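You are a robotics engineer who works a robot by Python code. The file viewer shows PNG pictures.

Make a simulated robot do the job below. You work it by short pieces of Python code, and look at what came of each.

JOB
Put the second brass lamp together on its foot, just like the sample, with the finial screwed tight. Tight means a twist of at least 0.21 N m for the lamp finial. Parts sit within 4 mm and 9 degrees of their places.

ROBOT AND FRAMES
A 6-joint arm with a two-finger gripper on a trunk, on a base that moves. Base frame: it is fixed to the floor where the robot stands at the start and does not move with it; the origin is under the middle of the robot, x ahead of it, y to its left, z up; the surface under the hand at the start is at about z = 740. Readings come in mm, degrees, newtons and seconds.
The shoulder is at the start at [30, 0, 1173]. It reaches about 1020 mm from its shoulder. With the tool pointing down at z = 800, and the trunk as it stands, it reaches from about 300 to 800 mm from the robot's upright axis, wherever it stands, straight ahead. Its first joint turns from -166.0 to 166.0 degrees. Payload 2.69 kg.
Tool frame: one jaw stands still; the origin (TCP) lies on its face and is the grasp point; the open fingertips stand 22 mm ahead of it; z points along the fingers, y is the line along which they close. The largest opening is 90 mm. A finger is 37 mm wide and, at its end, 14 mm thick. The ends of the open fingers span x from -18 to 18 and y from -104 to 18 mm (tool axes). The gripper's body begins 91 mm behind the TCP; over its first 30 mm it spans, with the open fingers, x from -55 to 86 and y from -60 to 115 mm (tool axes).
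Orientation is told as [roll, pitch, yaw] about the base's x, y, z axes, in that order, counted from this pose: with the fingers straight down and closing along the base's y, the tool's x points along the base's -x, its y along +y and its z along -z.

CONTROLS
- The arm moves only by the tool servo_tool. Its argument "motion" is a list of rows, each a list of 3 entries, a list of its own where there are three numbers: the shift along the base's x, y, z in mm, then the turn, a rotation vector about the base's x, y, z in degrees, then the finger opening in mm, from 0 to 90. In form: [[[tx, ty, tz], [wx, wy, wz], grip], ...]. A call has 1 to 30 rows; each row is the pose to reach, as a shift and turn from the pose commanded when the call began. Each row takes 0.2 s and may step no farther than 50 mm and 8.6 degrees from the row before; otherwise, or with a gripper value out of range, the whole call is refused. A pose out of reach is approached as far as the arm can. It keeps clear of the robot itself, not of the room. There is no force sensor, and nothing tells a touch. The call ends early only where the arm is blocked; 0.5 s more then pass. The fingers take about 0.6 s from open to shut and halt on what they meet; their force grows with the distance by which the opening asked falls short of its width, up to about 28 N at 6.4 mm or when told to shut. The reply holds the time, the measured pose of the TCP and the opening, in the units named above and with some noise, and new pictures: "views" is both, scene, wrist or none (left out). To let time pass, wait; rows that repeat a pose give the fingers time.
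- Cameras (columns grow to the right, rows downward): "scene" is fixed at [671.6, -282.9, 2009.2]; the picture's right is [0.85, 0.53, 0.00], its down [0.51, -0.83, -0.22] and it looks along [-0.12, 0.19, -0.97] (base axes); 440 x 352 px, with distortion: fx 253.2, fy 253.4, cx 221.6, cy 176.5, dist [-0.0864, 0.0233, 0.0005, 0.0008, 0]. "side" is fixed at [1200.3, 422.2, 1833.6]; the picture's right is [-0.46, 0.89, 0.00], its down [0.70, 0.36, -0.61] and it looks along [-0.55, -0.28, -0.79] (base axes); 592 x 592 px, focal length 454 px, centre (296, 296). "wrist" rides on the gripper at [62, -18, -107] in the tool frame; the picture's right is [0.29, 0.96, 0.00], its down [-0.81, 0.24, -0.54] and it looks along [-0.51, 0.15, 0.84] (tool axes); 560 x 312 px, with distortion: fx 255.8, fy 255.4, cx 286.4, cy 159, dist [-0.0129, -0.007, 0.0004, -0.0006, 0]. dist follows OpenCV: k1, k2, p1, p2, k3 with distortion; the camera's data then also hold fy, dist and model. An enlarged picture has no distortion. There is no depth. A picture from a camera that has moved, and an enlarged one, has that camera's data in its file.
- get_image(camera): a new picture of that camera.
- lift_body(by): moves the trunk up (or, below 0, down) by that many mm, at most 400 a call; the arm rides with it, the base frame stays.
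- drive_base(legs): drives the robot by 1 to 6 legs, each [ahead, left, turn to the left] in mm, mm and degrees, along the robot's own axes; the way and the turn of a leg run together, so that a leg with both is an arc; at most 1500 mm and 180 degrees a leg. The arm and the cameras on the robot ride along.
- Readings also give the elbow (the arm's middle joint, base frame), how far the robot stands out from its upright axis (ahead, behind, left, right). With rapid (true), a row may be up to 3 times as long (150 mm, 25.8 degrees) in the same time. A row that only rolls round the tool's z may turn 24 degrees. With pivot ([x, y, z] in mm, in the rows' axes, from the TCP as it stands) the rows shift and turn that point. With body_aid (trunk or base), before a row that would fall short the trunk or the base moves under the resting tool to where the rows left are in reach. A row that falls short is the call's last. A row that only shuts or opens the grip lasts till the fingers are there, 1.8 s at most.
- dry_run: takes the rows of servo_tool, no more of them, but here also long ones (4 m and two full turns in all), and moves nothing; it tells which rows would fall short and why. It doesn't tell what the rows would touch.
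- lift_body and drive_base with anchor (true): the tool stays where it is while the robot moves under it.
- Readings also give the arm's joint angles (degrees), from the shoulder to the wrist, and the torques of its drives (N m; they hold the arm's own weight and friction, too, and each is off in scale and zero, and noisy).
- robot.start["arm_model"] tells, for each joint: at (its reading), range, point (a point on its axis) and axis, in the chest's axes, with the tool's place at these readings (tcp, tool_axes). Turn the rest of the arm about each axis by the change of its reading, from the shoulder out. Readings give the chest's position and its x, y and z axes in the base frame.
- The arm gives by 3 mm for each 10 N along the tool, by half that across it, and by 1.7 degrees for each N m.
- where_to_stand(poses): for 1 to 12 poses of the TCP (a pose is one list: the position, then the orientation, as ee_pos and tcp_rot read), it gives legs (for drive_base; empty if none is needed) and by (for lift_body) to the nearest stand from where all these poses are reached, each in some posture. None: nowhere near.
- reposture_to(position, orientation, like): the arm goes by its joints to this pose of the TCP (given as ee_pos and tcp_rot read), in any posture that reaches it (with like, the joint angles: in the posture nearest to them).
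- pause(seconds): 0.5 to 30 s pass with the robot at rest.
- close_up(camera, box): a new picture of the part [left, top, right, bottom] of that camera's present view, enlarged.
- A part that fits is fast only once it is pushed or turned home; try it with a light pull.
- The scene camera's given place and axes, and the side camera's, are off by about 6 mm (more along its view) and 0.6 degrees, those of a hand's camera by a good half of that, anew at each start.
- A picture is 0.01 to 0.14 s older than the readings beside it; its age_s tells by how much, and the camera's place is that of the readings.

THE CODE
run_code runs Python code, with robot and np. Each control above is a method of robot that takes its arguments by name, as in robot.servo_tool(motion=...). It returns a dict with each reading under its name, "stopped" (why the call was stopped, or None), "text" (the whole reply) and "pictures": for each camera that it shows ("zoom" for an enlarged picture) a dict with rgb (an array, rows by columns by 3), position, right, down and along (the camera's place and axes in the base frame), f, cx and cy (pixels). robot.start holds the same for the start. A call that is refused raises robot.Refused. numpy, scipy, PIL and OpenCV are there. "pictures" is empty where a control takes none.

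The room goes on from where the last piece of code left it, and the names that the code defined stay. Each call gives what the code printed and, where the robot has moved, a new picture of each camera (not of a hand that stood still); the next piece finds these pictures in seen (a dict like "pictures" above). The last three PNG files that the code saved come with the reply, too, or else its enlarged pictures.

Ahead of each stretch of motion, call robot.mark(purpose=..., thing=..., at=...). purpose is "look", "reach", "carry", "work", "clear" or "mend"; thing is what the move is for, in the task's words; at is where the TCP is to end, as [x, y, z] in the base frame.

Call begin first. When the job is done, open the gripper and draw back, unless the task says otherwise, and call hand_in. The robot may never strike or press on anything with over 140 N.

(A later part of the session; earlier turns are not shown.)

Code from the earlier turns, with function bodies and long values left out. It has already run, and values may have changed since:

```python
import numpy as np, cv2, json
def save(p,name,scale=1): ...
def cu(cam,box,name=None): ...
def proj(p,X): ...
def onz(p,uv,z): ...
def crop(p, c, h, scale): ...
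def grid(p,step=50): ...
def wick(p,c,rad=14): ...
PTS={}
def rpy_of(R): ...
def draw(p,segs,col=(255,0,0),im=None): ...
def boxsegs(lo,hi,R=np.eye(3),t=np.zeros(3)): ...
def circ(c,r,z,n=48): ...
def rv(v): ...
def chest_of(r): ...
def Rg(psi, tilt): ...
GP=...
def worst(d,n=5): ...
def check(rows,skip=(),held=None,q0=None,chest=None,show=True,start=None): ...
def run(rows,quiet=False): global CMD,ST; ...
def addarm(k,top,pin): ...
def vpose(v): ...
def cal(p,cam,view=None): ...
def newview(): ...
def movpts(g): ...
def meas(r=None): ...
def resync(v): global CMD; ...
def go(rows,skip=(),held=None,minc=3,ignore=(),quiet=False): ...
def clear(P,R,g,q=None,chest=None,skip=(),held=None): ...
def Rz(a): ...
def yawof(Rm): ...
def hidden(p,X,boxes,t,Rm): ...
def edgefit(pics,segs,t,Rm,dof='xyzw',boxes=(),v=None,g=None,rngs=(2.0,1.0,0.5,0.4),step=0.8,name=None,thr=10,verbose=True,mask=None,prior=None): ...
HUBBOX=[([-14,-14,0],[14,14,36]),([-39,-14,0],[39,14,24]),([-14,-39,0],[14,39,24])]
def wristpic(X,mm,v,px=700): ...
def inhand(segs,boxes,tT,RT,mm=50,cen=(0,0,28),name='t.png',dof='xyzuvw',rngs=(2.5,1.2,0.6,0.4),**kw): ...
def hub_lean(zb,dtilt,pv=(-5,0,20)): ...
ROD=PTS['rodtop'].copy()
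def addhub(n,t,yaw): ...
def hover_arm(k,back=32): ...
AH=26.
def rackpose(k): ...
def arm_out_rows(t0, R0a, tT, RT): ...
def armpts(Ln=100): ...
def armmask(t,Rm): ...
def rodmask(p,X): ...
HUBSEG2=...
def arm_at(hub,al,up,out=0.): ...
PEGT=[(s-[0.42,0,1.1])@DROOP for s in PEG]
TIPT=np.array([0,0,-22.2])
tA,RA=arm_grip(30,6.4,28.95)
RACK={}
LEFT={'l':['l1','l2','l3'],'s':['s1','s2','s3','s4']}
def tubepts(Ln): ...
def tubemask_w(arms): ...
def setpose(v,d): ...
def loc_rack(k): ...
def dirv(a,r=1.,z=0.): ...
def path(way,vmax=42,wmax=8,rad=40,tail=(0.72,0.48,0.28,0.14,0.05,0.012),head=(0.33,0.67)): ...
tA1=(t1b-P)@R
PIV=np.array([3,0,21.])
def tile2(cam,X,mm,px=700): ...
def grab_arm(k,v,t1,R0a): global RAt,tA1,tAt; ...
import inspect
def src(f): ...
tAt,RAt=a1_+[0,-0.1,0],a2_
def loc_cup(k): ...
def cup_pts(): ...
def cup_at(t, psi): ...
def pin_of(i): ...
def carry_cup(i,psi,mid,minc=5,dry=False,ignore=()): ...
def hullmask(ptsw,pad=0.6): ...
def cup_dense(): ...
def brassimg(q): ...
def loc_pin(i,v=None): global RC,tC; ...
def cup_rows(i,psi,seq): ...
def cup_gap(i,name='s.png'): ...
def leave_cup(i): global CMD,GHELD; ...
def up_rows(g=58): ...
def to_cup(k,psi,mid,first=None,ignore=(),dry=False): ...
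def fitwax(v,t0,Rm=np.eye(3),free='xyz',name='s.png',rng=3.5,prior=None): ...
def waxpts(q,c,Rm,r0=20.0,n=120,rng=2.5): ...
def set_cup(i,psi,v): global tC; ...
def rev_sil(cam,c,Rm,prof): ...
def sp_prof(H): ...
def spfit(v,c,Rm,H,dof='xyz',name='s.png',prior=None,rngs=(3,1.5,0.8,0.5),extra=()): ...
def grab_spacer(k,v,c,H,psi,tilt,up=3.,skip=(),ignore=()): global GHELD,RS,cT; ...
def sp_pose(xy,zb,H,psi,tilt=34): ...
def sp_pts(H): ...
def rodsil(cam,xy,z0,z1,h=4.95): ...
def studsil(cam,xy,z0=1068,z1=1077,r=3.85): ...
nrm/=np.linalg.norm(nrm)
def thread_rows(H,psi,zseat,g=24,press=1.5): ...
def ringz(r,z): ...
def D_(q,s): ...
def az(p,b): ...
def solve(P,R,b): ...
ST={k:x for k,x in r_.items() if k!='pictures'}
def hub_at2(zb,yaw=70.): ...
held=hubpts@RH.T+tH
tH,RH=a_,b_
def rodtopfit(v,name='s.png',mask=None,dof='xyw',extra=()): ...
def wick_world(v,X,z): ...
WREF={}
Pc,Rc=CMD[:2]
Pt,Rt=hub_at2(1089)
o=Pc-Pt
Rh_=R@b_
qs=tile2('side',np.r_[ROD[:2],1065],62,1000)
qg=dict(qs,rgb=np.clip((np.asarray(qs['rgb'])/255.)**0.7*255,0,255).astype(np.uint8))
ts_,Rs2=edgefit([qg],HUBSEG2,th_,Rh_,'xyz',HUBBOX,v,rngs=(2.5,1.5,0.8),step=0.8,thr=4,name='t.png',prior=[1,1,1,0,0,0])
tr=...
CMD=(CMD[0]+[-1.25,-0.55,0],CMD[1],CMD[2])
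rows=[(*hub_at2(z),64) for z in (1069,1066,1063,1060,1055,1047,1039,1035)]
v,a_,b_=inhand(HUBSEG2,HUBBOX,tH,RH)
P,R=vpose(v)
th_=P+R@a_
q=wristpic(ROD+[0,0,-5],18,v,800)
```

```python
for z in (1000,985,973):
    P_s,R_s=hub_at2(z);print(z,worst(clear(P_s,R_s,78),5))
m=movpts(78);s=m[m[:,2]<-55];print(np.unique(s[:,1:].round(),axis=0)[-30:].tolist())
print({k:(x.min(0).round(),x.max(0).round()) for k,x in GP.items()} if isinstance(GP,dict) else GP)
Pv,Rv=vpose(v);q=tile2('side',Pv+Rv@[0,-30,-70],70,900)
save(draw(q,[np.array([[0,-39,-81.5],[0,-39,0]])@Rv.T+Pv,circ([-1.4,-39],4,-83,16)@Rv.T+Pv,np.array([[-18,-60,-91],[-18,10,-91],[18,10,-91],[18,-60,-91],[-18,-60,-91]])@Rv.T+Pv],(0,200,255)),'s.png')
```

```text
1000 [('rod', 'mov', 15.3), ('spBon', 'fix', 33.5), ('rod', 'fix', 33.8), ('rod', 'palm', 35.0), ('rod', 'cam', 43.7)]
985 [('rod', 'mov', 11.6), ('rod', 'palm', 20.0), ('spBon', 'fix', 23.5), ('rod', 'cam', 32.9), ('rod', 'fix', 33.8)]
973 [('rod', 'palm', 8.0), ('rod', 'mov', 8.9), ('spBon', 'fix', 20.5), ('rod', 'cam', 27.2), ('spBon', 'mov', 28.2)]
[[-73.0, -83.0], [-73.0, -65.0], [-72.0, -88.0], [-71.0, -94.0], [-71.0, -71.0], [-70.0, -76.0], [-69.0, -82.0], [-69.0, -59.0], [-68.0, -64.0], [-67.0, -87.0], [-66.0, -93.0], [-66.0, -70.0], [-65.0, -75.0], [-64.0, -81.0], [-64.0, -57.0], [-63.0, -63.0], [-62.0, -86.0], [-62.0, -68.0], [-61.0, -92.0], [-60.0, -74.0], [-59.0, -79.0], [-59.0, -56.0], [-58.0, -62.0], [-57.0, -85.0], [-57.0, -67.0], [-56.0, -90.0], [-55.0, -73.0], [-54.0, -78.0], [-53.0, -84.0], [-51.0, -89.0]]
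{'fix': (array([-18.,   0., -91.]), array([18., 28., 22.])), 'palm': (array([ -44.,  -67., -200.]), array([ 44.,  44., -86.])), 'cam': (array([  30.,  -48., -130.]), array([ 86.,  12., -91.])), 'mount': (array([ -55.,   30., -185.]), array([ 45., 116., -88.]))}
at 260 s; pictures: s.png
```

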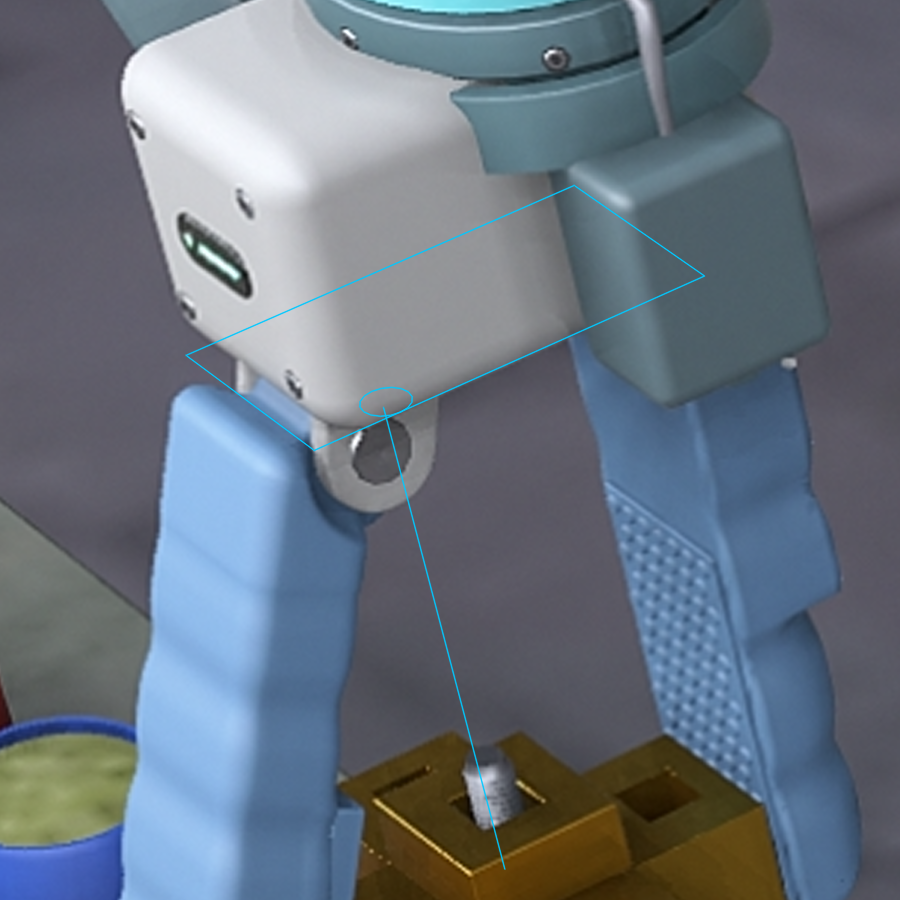

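```python
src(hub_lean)
p=cal(cu('wrist',[0,200,200,312]),'wrist',v);p=crop(p,(280,156),(280,156),2)
def T2W(a): return np.asarray(a,float)@Rv.T+Pv
a=np.linspace(0,2*np.pi,40)
kn=lambda x,r: np.c_[np.full(40,x),-47.5+r*np.cos(a),-81.5+r*np.sin(a)]
im=draw(dict(p,rgb=np.clip((np.asarray(p['rgb'])/255.)**0.6*255,0,255).astype(np.uint8)),[T2W(kn(18,9.5)),T2W(kn(-13,9.5)),T2W(kn(0,9.5))],(0,200,255))
save(im,'s.png')
q=tile2('side',T2W([0,-47,-78]),30,800);save(draw(q,[T2W(kn(-18,9.5)),T2W(kn(0,9.5))],(0,200,255)),'t.png')
```

```text
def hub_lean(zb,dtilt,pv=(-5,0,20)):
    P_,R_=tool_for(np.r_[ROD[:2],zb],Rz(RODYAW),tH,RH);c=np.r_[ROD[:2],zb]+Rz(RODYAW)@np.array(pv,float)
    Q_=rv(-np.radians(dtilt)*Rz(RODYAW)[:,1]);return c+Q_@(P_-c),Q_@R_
at 260 s; pictures: s.png, t.png
```

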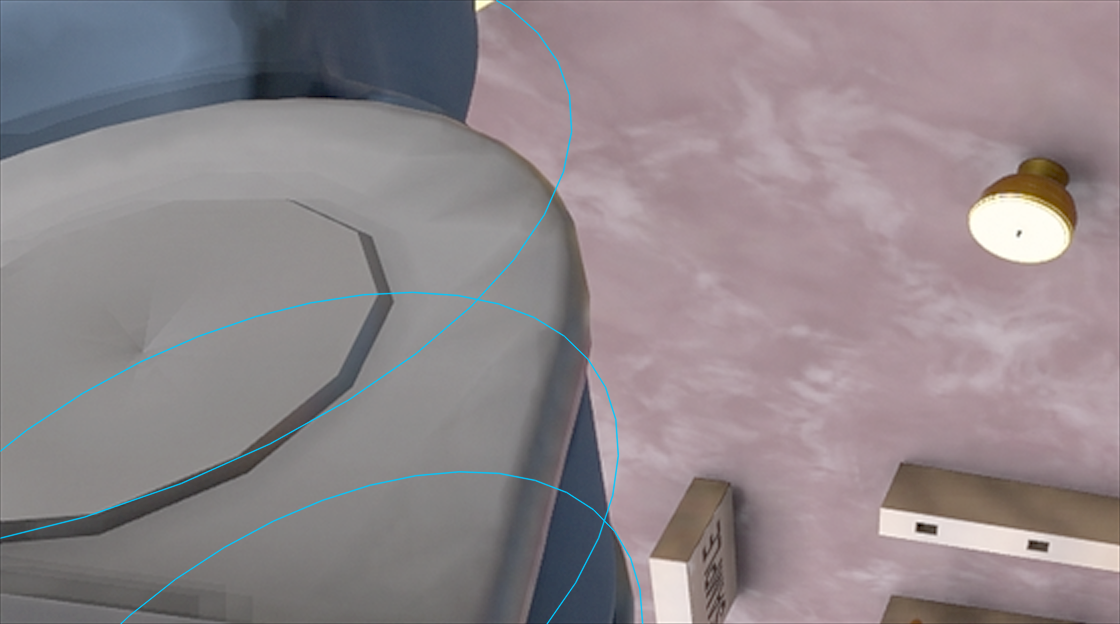

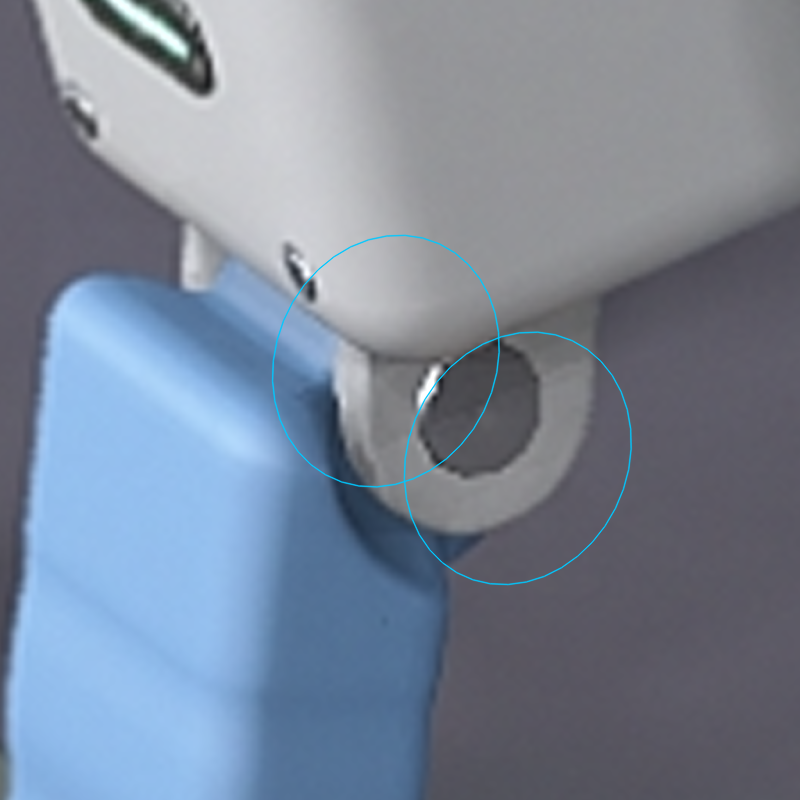

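```python
tH,RH=a_,b_
CMD=(CMD[0]-0.35*CMD[1][:,1],CMD[1],CMD[2])
def hub_lean2(zb,dt,pv=(-1,0,19)):
    P_,R_=hub_at2(zb);c=np.r_[ROD[:2],zb]+Rz(70)@np.array(pv,float);Q_=rv(-np.radians(dt)*Rz(70)[:,1]);return c+Q_@(P_-c),Q_@R_
seq=[(1031,1),(1024,3.5),(1015,7),(1006,10.5),(997,13.5),(990,15)]
rows=[(*hub_lean2(z,d),64) for z,d in seq]
P_s,R_s=hub_lean2(973,15);print('rod tip in tool at seat',(ROD-P_s)@R_s,rpy_of(R_s))
check(rows);run(rows)
P,R=meas();v,a_,b_=inhand(HUBSEG2,HUBBOX,(np.r_[ROD[:2],990]-CMD[0])@CMD[1],CMD[1].T@Rz(70),rngs=(4,2.5,1.2,0.6,0.4))
P,R=vpose(v);print(P+R@a_,np.degrees((R@b_)[:2,2]))
```

```text
rod tip in tool at seat [-23.42 -38.76 -79.65] [  0.08 -14.78  69.94]
6 rows; ikerr 0.1 lim 23 maxdq 2 min|q6| 68 end q [  76.   21.   97.    8.   75. -149.] [('rod', 'mov', 13.2), ('spBon', 'fix', 25.5), ('rod', 'palm', 26.2), ('rod', 'fix', 33.8), ('spBon', 'mov', 38.1)]
t 261.2 pos [ 313.51 -416.8  1013.23] err [-0.5 -0.9  0.3] [-0.12  0.1  -0.08] ee-cam [ 0.1  0.  -2.3] grip 77.6 q [  76.5   19.8   97.6    8.3   74.9 -149.5] tau [1.97, -22.62, 0.79, -11.77, -0.16, 0.48, 0.15] stopped None
edgefit [ 351.25 -426.96  984.62] [69.66 -1.28 -0.14] moved [ 0.43  1.07 -4.54] n [729] med 0.04 sd [0.05 0.06 0.07 0.07 0.07 0.04]
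in tool [  3.62 -38.94  27.35] shift [ 0.03 -0.05  4.68] turn (tool axes) [ 0.23 -1.35  0.18]
[ 351.25 -426.96  984.62] [-0.58 -1.15]
at 261 s; pictures: scene, wrist, side, t.png
```

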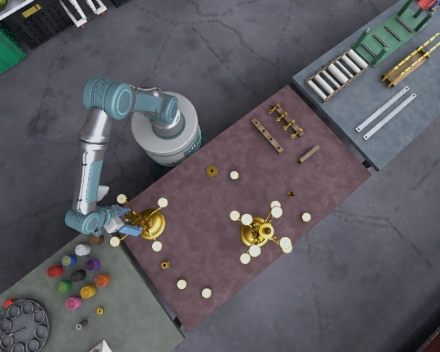

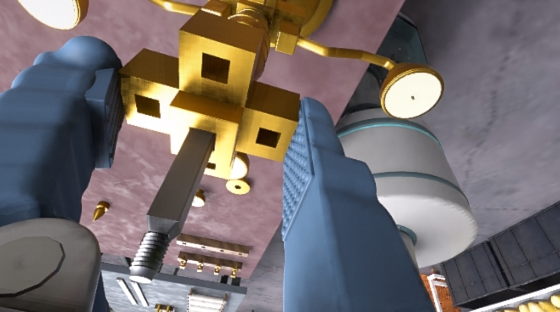

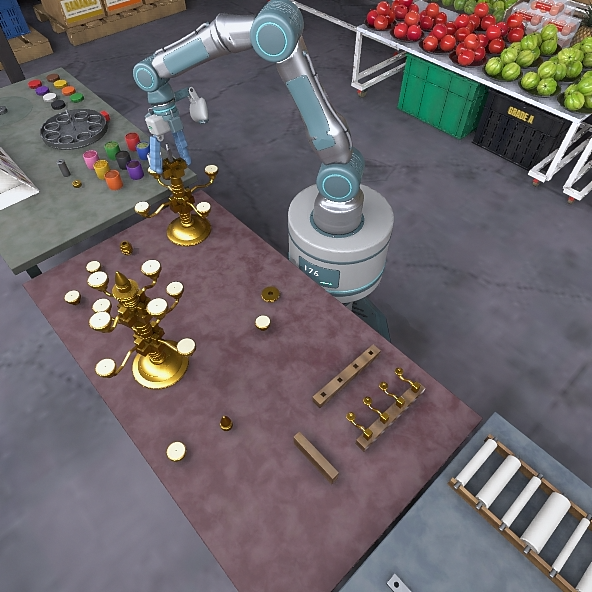

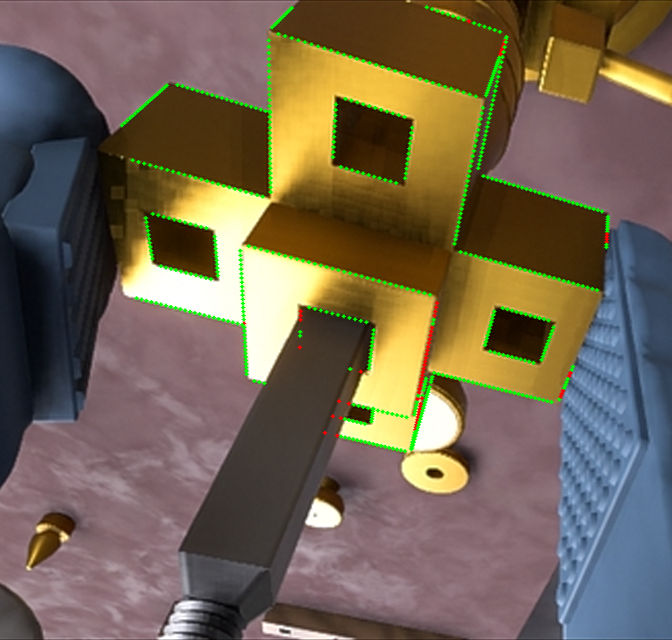

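```python
tH,RH=a_,b_;Pc,Rc=CMD[:2];dzs=(P+R@a_)[2]-974.6
run([(Pc-[0,0,d],Rc,64) for d in (2.5,6,dzs-1,dzs+1,dzs+1.8)])
v,a_,b_=inhand(HUBSEG2,HUBBOX,tH,RH,rngs=(3,2,1.2,0.6,0.4))
P,R=vpose(v);print(P+R@a_,np.degrees((R@b_)[:2,2]),yawof(R@b_))
```

```text
t 262.4 pos [ 313.72 -418.02 1003.44] err [-0.3 -2.1  2.4] [-0.06 -0.03 -0.09] ee-cam [-0.4  1.8 -1.5] grip 77.6 q [  76.5   20.4   98.4    8.5   73.5 -149.7] tau [0.76, -20.7, 0.73, -8.86, -0.05, 0.65, 0.14] stopped None
edgefit [ 351.21 -427.4   975.29] [69.64 -1.03 -0.27] moved [-0.06 -0.08 -0.03] n [719] med 0.04 sd [0.05 0.06 0.08 0.07 0.07 0.04]
in tool [  3.72 -38.92  27.36] shift [0.1  0.03 0.01] turn (tool axes) [-0.02  0.25 -0.  ]
[ 351.21 -427.4   975.29] [-0.61 -0.87] 69.63664386525383
at 262 s; pictures: scene, wrist, side, t.png
```

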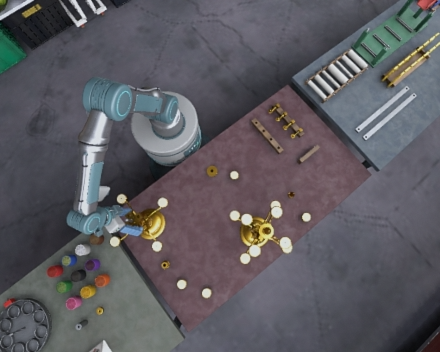

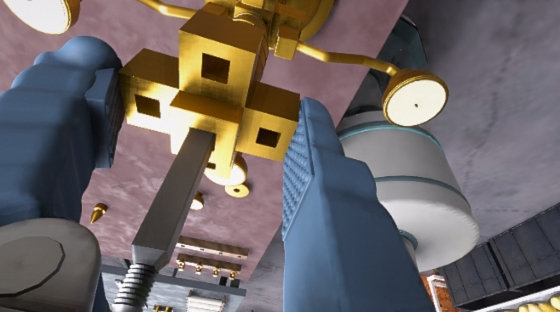

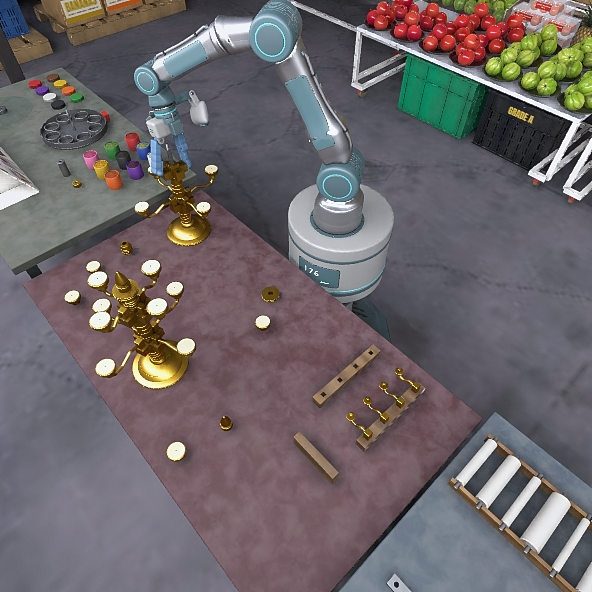

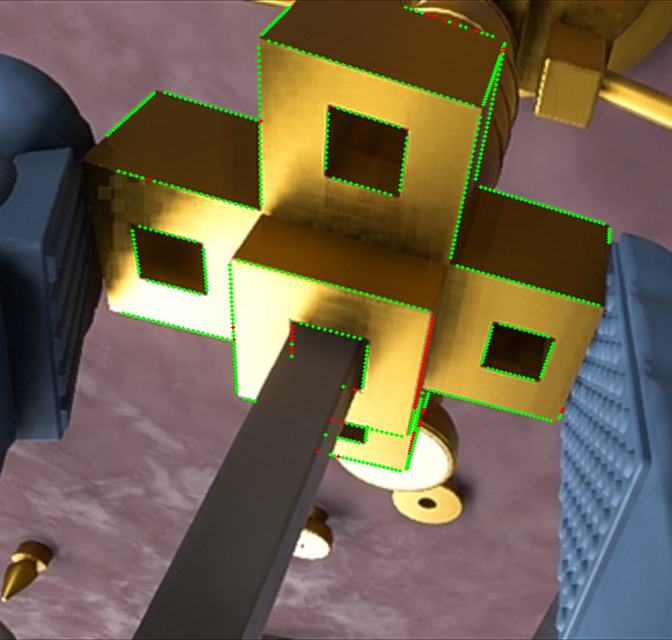

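```python
HUB2=(np.array([351.2,-427.25,974.7]),Rz(yawof(R@b_)-90));addhub('H2',HUB2[0],yawof(HUB2[1]))
Pc,Rc=CMD[:2];robot.mark(purpose='clear',thing='upper hub',at=[float(x) for x in Pc+[0,0,60]])
run([(Pc,Rc,88)],quiet=True);GHELD=0;CMD=(CMD[0]+[0,0,1.5],CMD[1],CMD[2])
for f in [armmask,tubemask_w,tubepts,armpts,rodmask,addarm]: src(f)
print(RACK,LEFT,{k:PTS[k].round(1) for k in PTS if k[0]=='s' and k[1] in '1234'},PEGT,TIPT,PIV,AH)
Pc,Rc=CMD[:2];ey=Rc[:,1]
Pq,Rq,Ph=hover_arm('s1')
way=[CMD,(Pc+3.5*ey+[0,0,10],Rc,88),(Pc+4*ey+[0,0,72],Rc,84),(np.array([400,-230,1075.]),Rg(70,12),60),(np.array([505,150,960.]),Rg(70,10),36),(Ph+[-25,-55,80],Rq,30),(Ph,Rq,30)]
rows=path(way,rad=55,head=(0.15,0.45,0.75));Q,D,e=check(rows);print(Q[::2].round(),worst(D,10))
```

```text
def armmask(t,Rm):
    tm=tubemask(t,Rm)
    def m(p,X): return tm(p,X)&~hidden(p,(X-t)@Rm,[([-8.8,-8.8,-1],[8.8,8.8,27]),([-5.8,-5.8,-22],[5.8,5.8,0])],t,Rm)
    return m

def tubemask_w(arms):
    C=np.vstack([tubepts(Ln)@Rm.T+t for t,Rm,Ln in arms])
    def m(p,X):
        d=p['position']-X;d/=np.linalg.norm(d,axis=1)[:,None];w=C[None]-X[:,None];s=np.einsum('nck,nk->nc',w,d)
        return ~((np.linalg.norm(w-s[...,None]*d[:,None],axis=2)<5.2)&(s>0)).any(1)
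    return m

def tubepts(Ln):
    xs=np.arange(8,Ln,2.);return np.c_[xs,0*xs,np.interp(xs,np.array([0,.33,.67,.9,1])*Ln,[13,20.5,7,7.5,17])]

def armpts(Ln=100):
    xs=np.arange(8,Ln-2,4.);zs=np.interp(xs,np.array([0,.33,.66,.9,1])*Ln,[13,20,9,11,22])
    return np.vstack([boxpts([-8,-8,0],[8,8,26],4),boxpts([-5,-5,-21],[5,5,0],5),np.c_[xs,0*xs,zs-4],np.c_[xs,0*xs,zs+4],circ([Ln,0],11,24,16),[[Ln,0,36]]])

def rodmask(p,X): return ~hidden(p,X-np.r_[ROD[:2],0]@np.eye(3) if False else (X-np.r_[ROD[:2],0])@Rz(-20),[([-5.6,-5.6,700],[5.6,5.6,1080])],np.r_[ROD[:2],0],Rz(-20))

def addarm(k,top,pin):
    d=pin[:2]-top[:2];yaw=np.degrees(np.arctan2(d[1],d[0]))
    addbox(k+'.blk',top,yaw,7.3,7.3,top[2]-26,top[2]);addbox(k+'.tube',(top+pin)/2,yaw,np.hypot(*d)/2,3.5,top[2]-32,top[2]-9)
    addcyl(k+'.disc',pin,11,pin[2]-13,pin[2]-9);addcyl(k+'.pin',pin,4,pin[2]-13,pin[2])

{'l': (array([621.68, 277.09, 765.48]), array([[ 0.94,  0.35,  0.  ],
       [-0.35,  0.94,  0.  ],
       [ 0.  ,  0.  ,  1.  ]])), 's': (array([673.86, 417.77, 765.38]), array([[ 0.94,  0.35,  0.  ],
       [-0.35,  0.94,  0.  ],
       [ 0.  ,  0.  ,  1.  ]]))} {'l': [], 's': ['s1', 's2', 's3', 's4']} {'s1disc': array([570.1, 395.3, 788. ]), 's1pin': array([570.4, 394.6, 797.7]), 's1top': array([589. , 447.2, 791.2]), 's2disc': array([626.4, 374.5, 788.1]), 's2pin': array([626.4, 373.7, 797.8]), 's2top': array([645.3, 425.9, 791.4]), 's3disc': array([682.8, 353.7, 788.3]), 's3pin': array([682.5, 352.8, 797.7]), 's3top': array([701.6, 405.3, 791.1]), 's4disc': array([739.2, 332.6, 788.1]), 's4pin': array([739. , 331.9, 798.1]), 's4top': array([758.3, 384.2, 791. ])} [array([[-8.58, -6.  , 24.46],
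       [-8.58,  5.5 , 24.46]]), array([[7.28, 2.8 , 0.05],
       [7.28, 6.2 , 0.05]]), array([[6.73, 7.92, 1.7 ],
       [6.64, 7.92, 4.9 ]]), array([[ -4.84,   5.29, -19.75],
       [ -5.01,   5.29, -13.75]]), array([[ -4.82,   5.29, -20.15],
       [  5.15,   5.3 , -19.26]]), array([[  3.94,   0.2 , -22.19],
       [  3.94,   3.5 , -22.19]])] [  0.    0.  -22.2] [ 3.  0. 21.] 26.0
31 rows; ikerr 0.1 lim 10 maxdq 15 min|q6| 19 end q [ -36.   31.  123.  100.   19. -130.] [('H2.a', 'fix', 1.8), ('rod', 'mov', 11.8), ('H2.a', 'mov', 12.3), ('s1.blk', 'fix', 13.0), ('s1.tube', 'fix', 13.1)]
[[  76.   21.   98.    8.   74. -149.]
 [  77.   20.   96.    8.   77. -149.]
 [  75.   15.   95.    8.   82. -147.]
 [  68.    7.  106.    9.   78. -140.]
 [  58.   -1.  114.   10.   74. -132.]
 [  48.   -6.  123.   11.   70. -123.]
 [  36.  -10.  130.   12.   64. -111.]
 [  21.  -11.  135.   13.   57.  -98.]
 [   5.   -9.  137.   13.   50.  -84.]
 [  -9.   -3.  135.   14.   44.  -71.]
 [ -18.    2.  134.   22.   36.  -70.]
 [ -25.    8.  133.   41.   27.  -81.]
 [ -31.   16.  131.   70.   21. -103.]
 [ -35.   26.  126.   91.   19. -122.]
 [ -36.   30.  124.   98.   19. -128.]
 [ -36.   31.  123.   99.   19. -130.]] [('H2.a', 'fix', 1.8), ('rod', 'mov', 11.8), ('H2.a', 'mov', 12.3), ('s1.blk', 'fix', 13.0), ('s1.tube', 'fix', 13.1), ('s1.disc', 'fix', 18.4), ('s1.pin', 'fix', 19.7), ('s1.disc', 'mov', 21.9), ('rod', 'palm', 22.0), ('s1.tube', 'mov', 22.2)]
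at 263 s; pictures: scene, wrist, side
```

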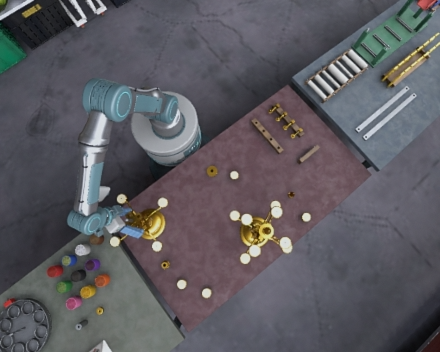

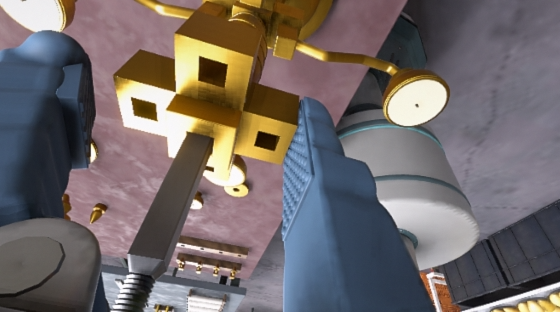

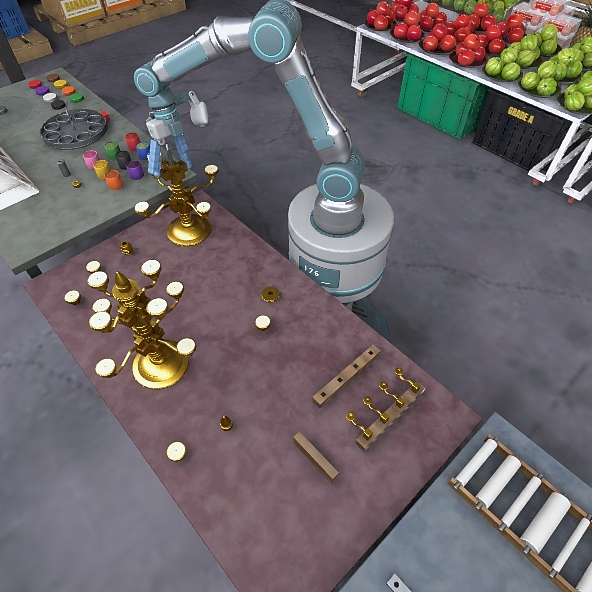

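```python
way=[CMD,(Pc+3.5*ey+[0,0,10],Rc,88),(Pc+4*ey+[0,0,76],Rc,84),(np.array([420,-230,1070.]),Rg(70,12),60),(np.array([535,150,950.]),Rg(70,12),36),(Ph+[-20,-50,72],Rq,30),(Ph,Rq,30)]
rows=path(way,rad=55,head=(0.15,0.45,0.75))
robot.mark(purpose='reach',thing='short arm',at=[float(x) for x in Pq])
go(rows,ignore=[('H2.a','fix')],minc=6)
v=newview();t0,R0a=rackpose('s1');q=wristpic(t0+[0,0,10],45,v,900)
def armwire(Ln): return boxsegs([-8,-8,0],[8,8,26])+[circ([Ln+.7,0],11,25.2,32),circ([Ln+.7,0],3.7,34,16),tubepts(Ln)]
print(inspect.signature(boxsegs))
save(draw(q,[s@R0a.T+t0 for s in boxsegs([-8,-8,0],[8,8,26],np.eye(3),np.zeros(3))+[circ([55.7,0],11,26,32),circ([55.7,0],3.7,35,16),tubepts(55)]],(0,200,255)),'s.png')
```

```text
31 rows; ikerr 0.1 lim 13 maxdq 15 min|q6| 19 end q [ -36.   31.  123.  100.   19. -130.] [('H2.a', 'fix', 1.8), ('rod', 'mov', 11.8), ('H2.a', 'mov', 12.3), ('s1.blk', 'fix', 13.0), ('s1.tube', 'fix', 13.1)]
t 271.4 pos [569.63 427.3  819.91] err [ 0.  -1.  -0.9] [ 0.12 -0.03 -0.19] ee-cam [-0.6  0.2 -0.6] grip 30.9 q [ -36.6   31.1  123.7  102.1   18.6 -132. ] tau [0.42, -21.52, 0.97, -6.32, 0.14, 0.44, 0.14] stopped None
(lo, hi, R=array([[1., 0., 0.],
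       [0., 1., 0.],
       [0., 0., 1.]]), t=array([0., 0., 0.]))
at 271 s; pictures: scene, wrist, side, s.png
```

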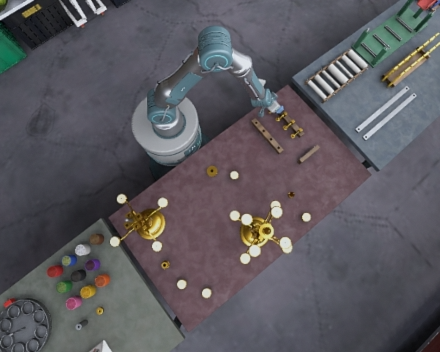

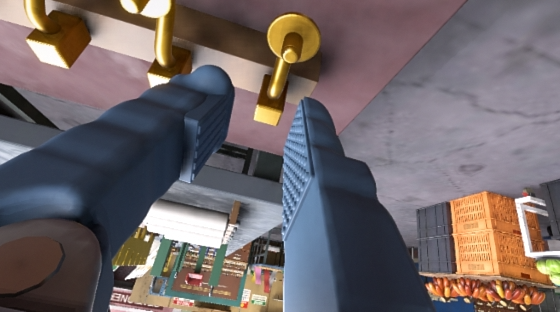

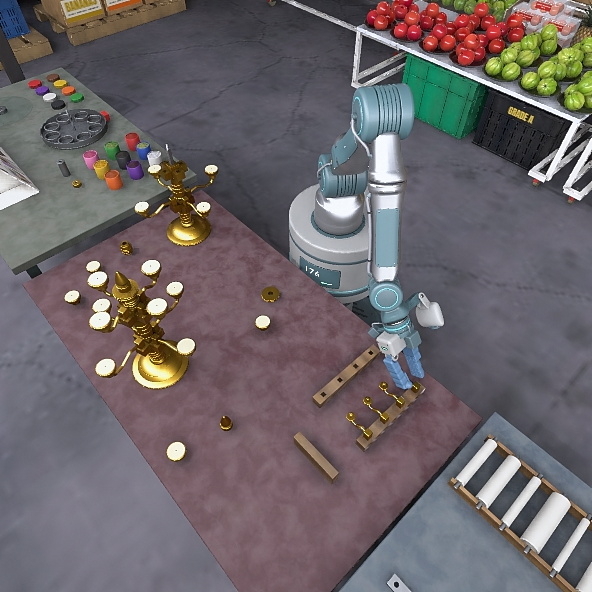

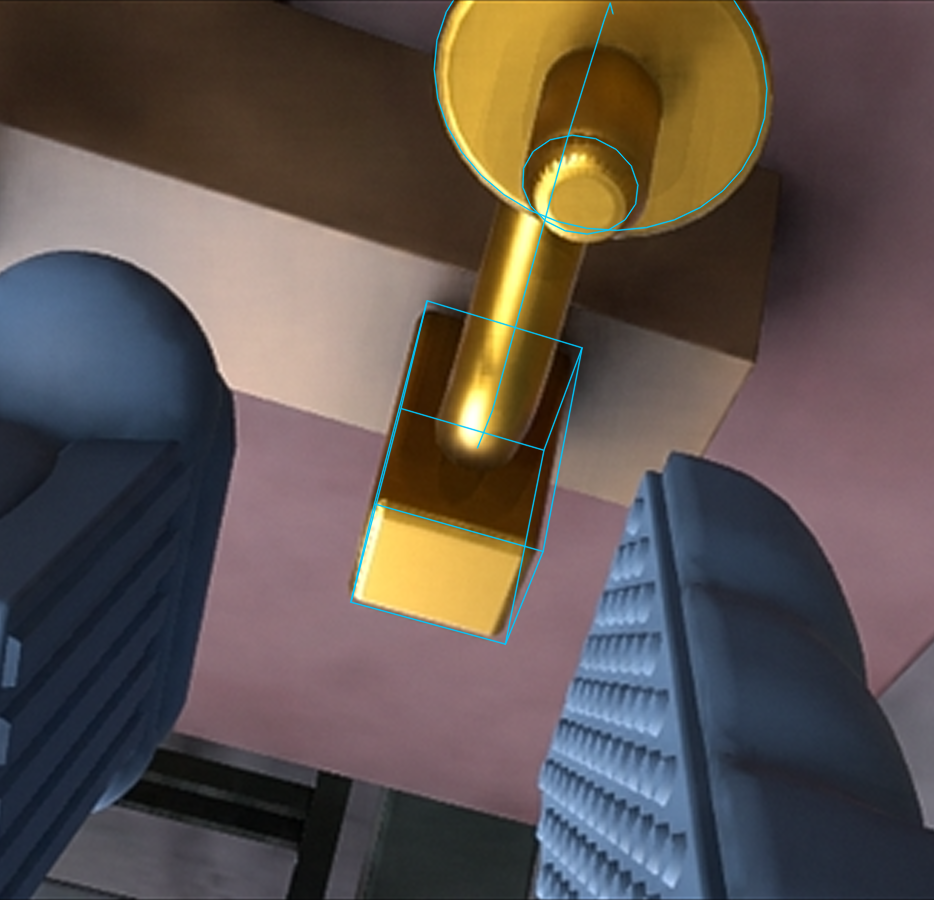

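```python
def tubemask_w(arms):
    C=np.vstack([tubepts(Ln)@Rm.T+t for t,Rm,Ln in arms]+[np.c_[np.full(6,Ln+.7),np.zeros(6),np.linspace(26,35,6)]@Rm.T+t for t,Rm,Ln in arms])
    def m(p,X):
        d=p['position']-X;d/=np.linalg.norm(d,axis=1)[:,None];w=C[None]-X[:,None];s=np.einsum('nck,nk->nc',w,d)
        ok=~((np.linalg.norm(w-s[...,None]*d[:,None],axis=2)<5.2)&(s>0)).any(1)
        for t,Rm,Ln in arms:
            for z,r in((25.5,12.2),(20,8)):
                c=t+Rm@[Ln+.7,0,z];n=Rm[:,2];k=((c-X)@n)/(d@n);ok&=~((k>1)&(np.linalg.norm(X+k[:,None]*d-c,axis=1)<r))
        return ok
    return m
def armmask(t,Rm):
    tm=tubemask_w([(t,Rm,55)])
    def m(p,X): return tm(p,X)&~hidden(p,(X-t)@Rm,[([-8.8,-8.8,-1],[8.8,8.8,27]),([-5.8,-5.8,-22],[5.8,5.8,0])],t,Rm)
    return m
v,t1,R0a=loc_rack('s1')
def disc_segs(c=(55.7,0,26)):
    def arc(r,z,a0,a1): a=np.radians(np.linspace(a0,a1,25));return np.c_[r*np.cos(a),r*np.sin(a),np.full(25,z)]+c
    return [arc(11.03,-1.7,-85,-32),arc(11.03,-1.7,42,92),arc(10.9,-0.4,105,148),arc(10.9,-0.4,-140,-95)]
q=wristpic(t1+R0a@[55.7,0,28],17,v,700);qb=brassimg(q)
td,_=edgefit([q],disc_segs((0,0,0)),t1+R0a@[55.7,0,26],R0a,'xyz',(),v,rngs=(1.2,0.7,0.4),step=0.4,thr=5,name='s.png',prior=[1,1,1,0,0,0]);print((td-t1)@R0a)
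```

```text
edgefit [ 0.55  0.21 -0.08] [0. 0. 0.] moved [ 0.55  0.21 -0.08] n [240, 129] med 0.05 sd [0.07 0.21 0.18]
block vs plan [ 0.   -0.04  0.03] true-cmd [-0.83 -1.07 -1.17]
edgefit [569.86 395.66 788.53] [-109.45    3.7     0.  ] moved [-0.59  0.85  0.39] n [96] med 0.07 sd [0.11 0.34 0.39]
[55.07 -0.84 26.35]
at 271 s; pictures: t.png, s.png
```

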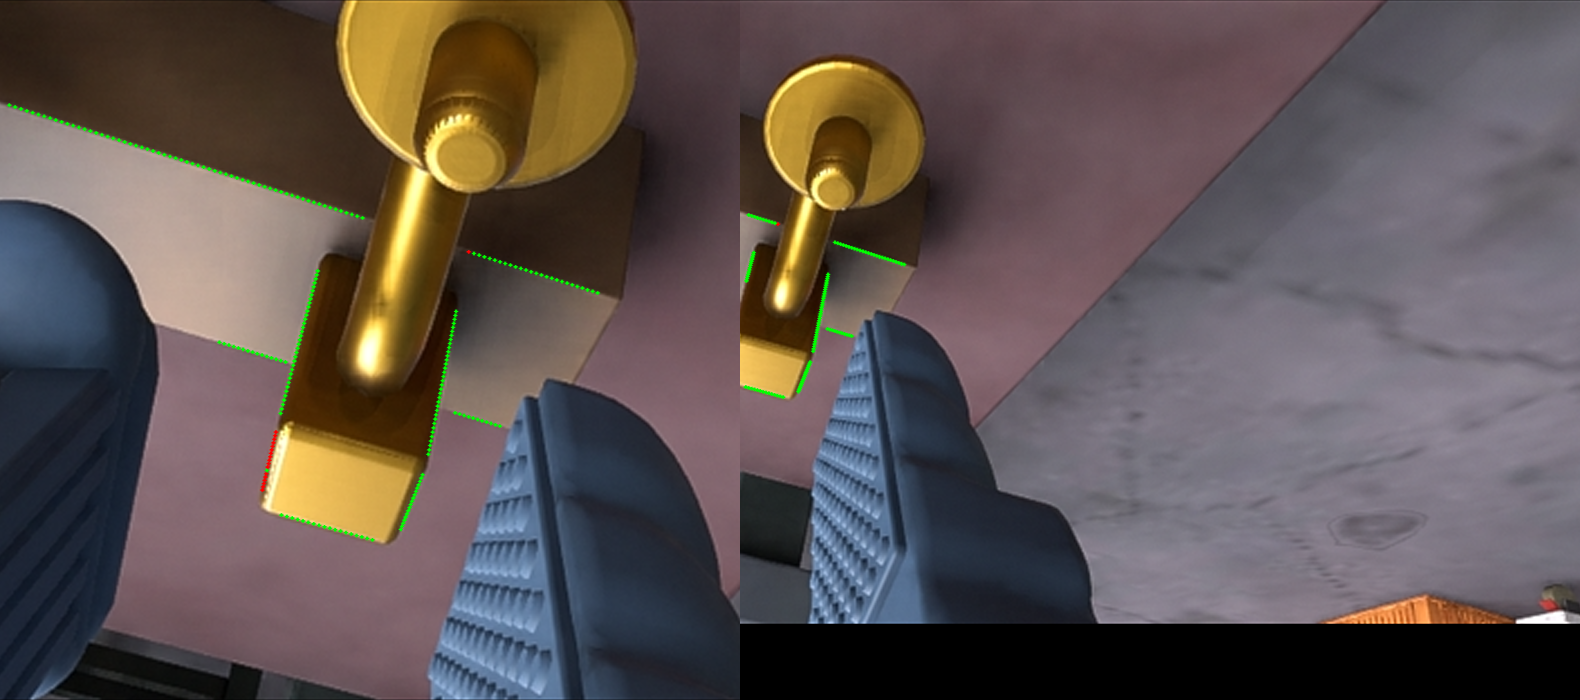

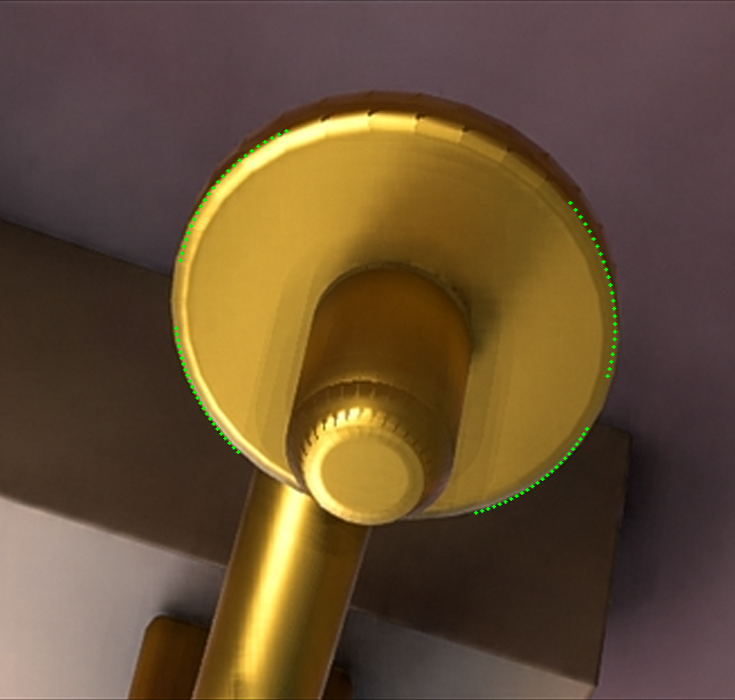

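```python
def disc_segs():
    def arc(r,z,a0,a1,n=25): a=np.radians(np.linspace(a0,a1,n));return np.c_[r*np.cos(a),r*np.sin(a),np.full(n,z)]
    return [arc(11.03,-1.7,-75,88,50),arc(10.95,-0.5,112,146),arc(10.95,-0.5,-140,-100)]
def disc_inhand(v,tT,RT,name=None):
    P,R=vpose(v);Rm=R@RT;c=P+R@tT+Rm@[55.5,0,26];q=wristpic(c+[0,0,2],17,v,700)
    td,_=edgefit([brassimg(q)],disc_segs(),c,Rm,'xyz',(),v,rngs=(2,1.2,0.7,0.4),step=0.4,thr=10,prior=[1,1,1,0,0,0],verbose=False)
    if name: save(draw(q,[s@Rm.T+td for s in disc_segs()],(0,200,255)),name)
    d=(td-P)@R;print('disc in arm frame',(d-tT)@RT);return d
v=grab_arm('s1',v,t1,R0a)
D0=disc_inhand(v,tA1,RA,'s.png')
y0=yawof(HUB2[1]);print(y0)
for da in (180,-90,0,90):
    Ph,Rh=arm_at(HUB2,y0+da,0);b=ST['robot x, y, heading'];q_,e=solve(Ph,Rh,b);print(da,np.round(q_),round(e,1),worst(clear(Ph,Rh,16,q_,chest_of(ST)),5))
```

```text
7 rows; ikerr 0.0 lim 23 maxdq 2 min|q6| 19 end q [ -37.   36.  120.  107.   19. -136.] [('racks', 'fix', -0.1), ('racks', 'mov', 3.2), ('s1.tube', 'mov', 4.4), ('s1.tube', 'fix', 4.5), ('s2.blk', 'mov', 13.5)]
t 273.8 pos [580.16 444.99 793.92] err [1.  1.3 0.2] [ 0.06 -0.09 -0.08] ee-cam [-1.1 -0.8 -1.8] grip 15.1 q [ -37.6   35.9  120.4  107.4   18.4 -136.7] tau [0.25, -20.2, 0.99, -5.69, 0.05, 0.3, 0.1] stopped None
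edgefit [-0.11  0.27  0.3 ] [0. 0. 0.] moved [-0.11  0.27  0.3 ] n [144, 94] med 0.06 sd [0.07 0.25 0.19]
block vs plan [-0. -0.  0.] true-cmd [ 0.6   0.6  -1.04]
in hand (arm axes) [ 0.69 -0.31  1.57]
disc in arm frame [56.01 -0.74 27.21]
-20.36335613474617
180 [ 84.   6. 119.  37.  48. -88.] 0.0 [('H2.a', 'fix', -0.3), ('H2.c', 'fix', 1.9), ('rod', 'fix', 3.1), ('H2.a', 'mov', 6.2), ('rod', 'mov', 7.9)]
-90 [  79.   34.   77.   15.   95. -151.] 0.0 [('H2.b', 'fix', -0.3), ('H2.c', 'fix', 1.9), ('rod', 'fix', 3.3), ('H2.b', 'mov', 6.2), ('rod', 'mov', 7.9)]
0 [ 59.  34.  78. -18.  93. 145.] 0.0 [('H2.a', 'fix', -0.3), ('H2.c', 'fix', 1.9), ('rod', 'fix', 3.3), ('H2.a', 'mov', 6.2), ('rod', 'mov', 7.7)]
90 [ 54.   6. 119. -37.  44.  81.] 0.0 [('H2.b', 'fix', -0.3), ('H2.c', 'fix', 1.9), ('rod', 'fix', 3.1), ('H2.b', 'mov', 6.2), ('rod', 'mov', 7.7)]
at 274 s; pictures: scene, wrist, side, t.png, s.png
```

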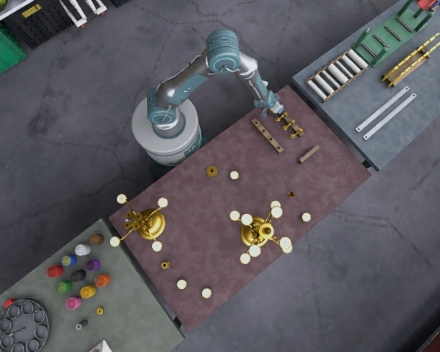

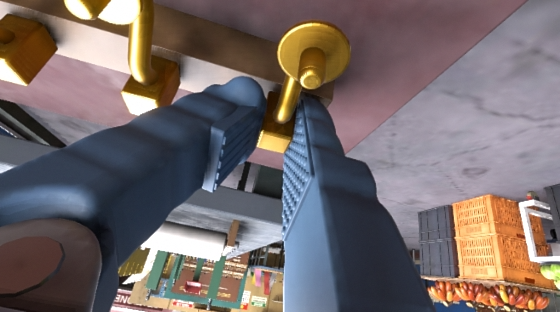

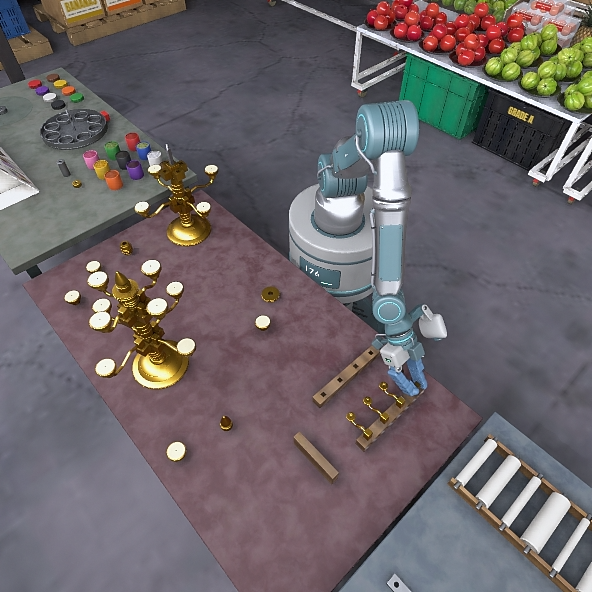

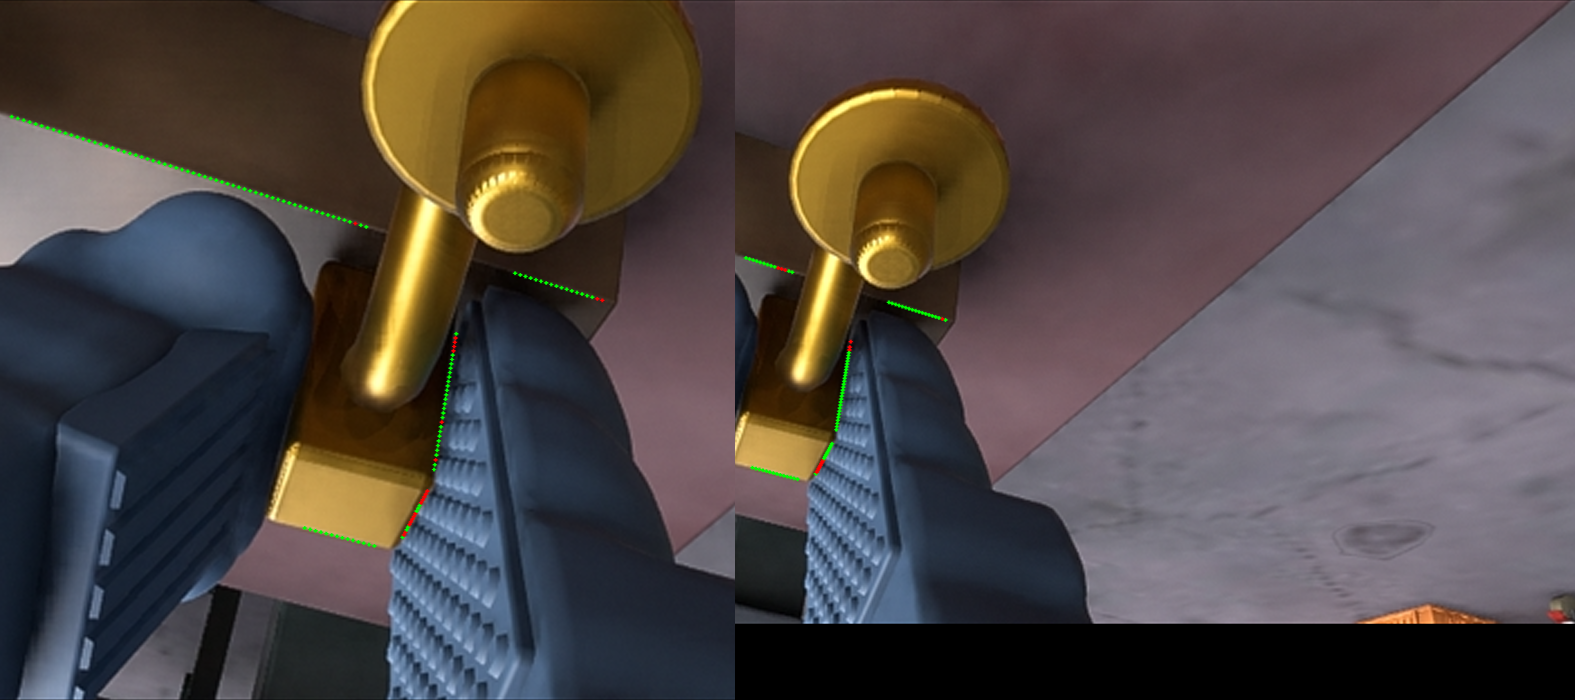

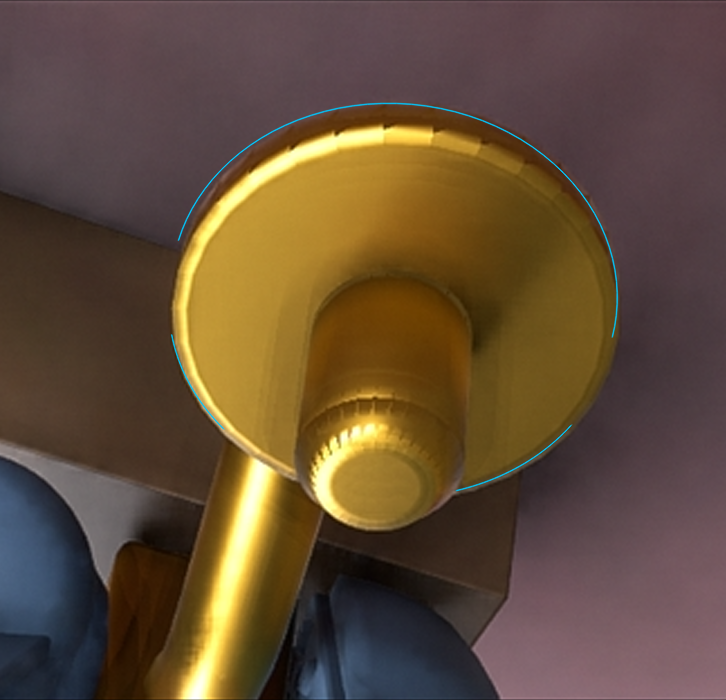

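```python
al=y0-90
def wayR(Po,Ro,Ph,Rh):
    return [(Po+[-8,-22,95],Rg(70,24),4),(np.array([520,130,1000.]),Rg(70,15),4),(np.array([445,-290,1095.]),Rg(70,24),4),(np.array([405,-480,1098.]),Rg(70,30),4)]
def dry_arm(k,way_fn,hub,al,Ln=55):
    Ph,Rh=arm_at(hub,al,31.5,4);out=arm_out_rows(None,None,tA1,RA);Po,Ro,_=out[-1]
    rows=out+path([(Po,Ro,4)]+way_fn(Po,Ro,Ph,Rh)+[(Ph+dirv(al,32,22),Rh,4),(Ph,Rh,4)],rad=60,head=(0.45,0.7))
    Q,D,e=check(rows,skip=[k],held=armpts(Ln)@RAt.T+tAt);print(Q[::3].round(),worst(D,12))
dry_arm('s1',wayR,HUB2,al)
```

```text
38 rows; ikerr 0.0 lim 8 maxdq 18 min|q6| 16 end q [  79.   34.   73.   15.  100. -150.] [('racks', 'held', -11.7), ('racks', 'fix', 0.1), ('racks', 'mov', 4.3), ('table', 'held', 5.9), ('rod', 'fix', 6.4)]
[[ -38.   36.  120.  107.   18. -137.]
 [ -38.   35.  118.   88.   16. -117.]
 [ -38.   30.  118.   67.   16.  -95.]
 [ -36.   18.  119.   30.   27.  -59.]
 [ -24.    6.  128.   25.   35.  -65.]
 [  -8.   -3.  131.   20.   46.  -75.]
 [  14.   -8.  131.   21.   57.  -96.]
 [  36.   -5.  124.   21.   68. -115.]
 [  53.    4.  110.   19.   79. -129.]
 [  64.   17.   91.   18.   90. -137.]
 [  72.   34.   65.   18.  104. -141.]
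 [  80.   37.   63.   15.  106. -149.]
 [  79.   34.   72.   15.  100. -150.]] [('racks', 'held', -11.7), ('racks', 'fix', 0.1), ('racks', 'mov', 4.3), ('table', 'held', 5.9), ('rod', 'fix', 6.4), ('H2.b', 'held', 10.5), ('rod', 'mov', 11.7), ('H2.c', 'held', 13.0), ('H2.a', 'held', 16.7), ('s2.blk', 'mov', 18.9), ('rod', 'held', 19.1), ('s2.tube', 'mov', 22.0)]
at 274 s; pictures: none, as the robot has not moved
```

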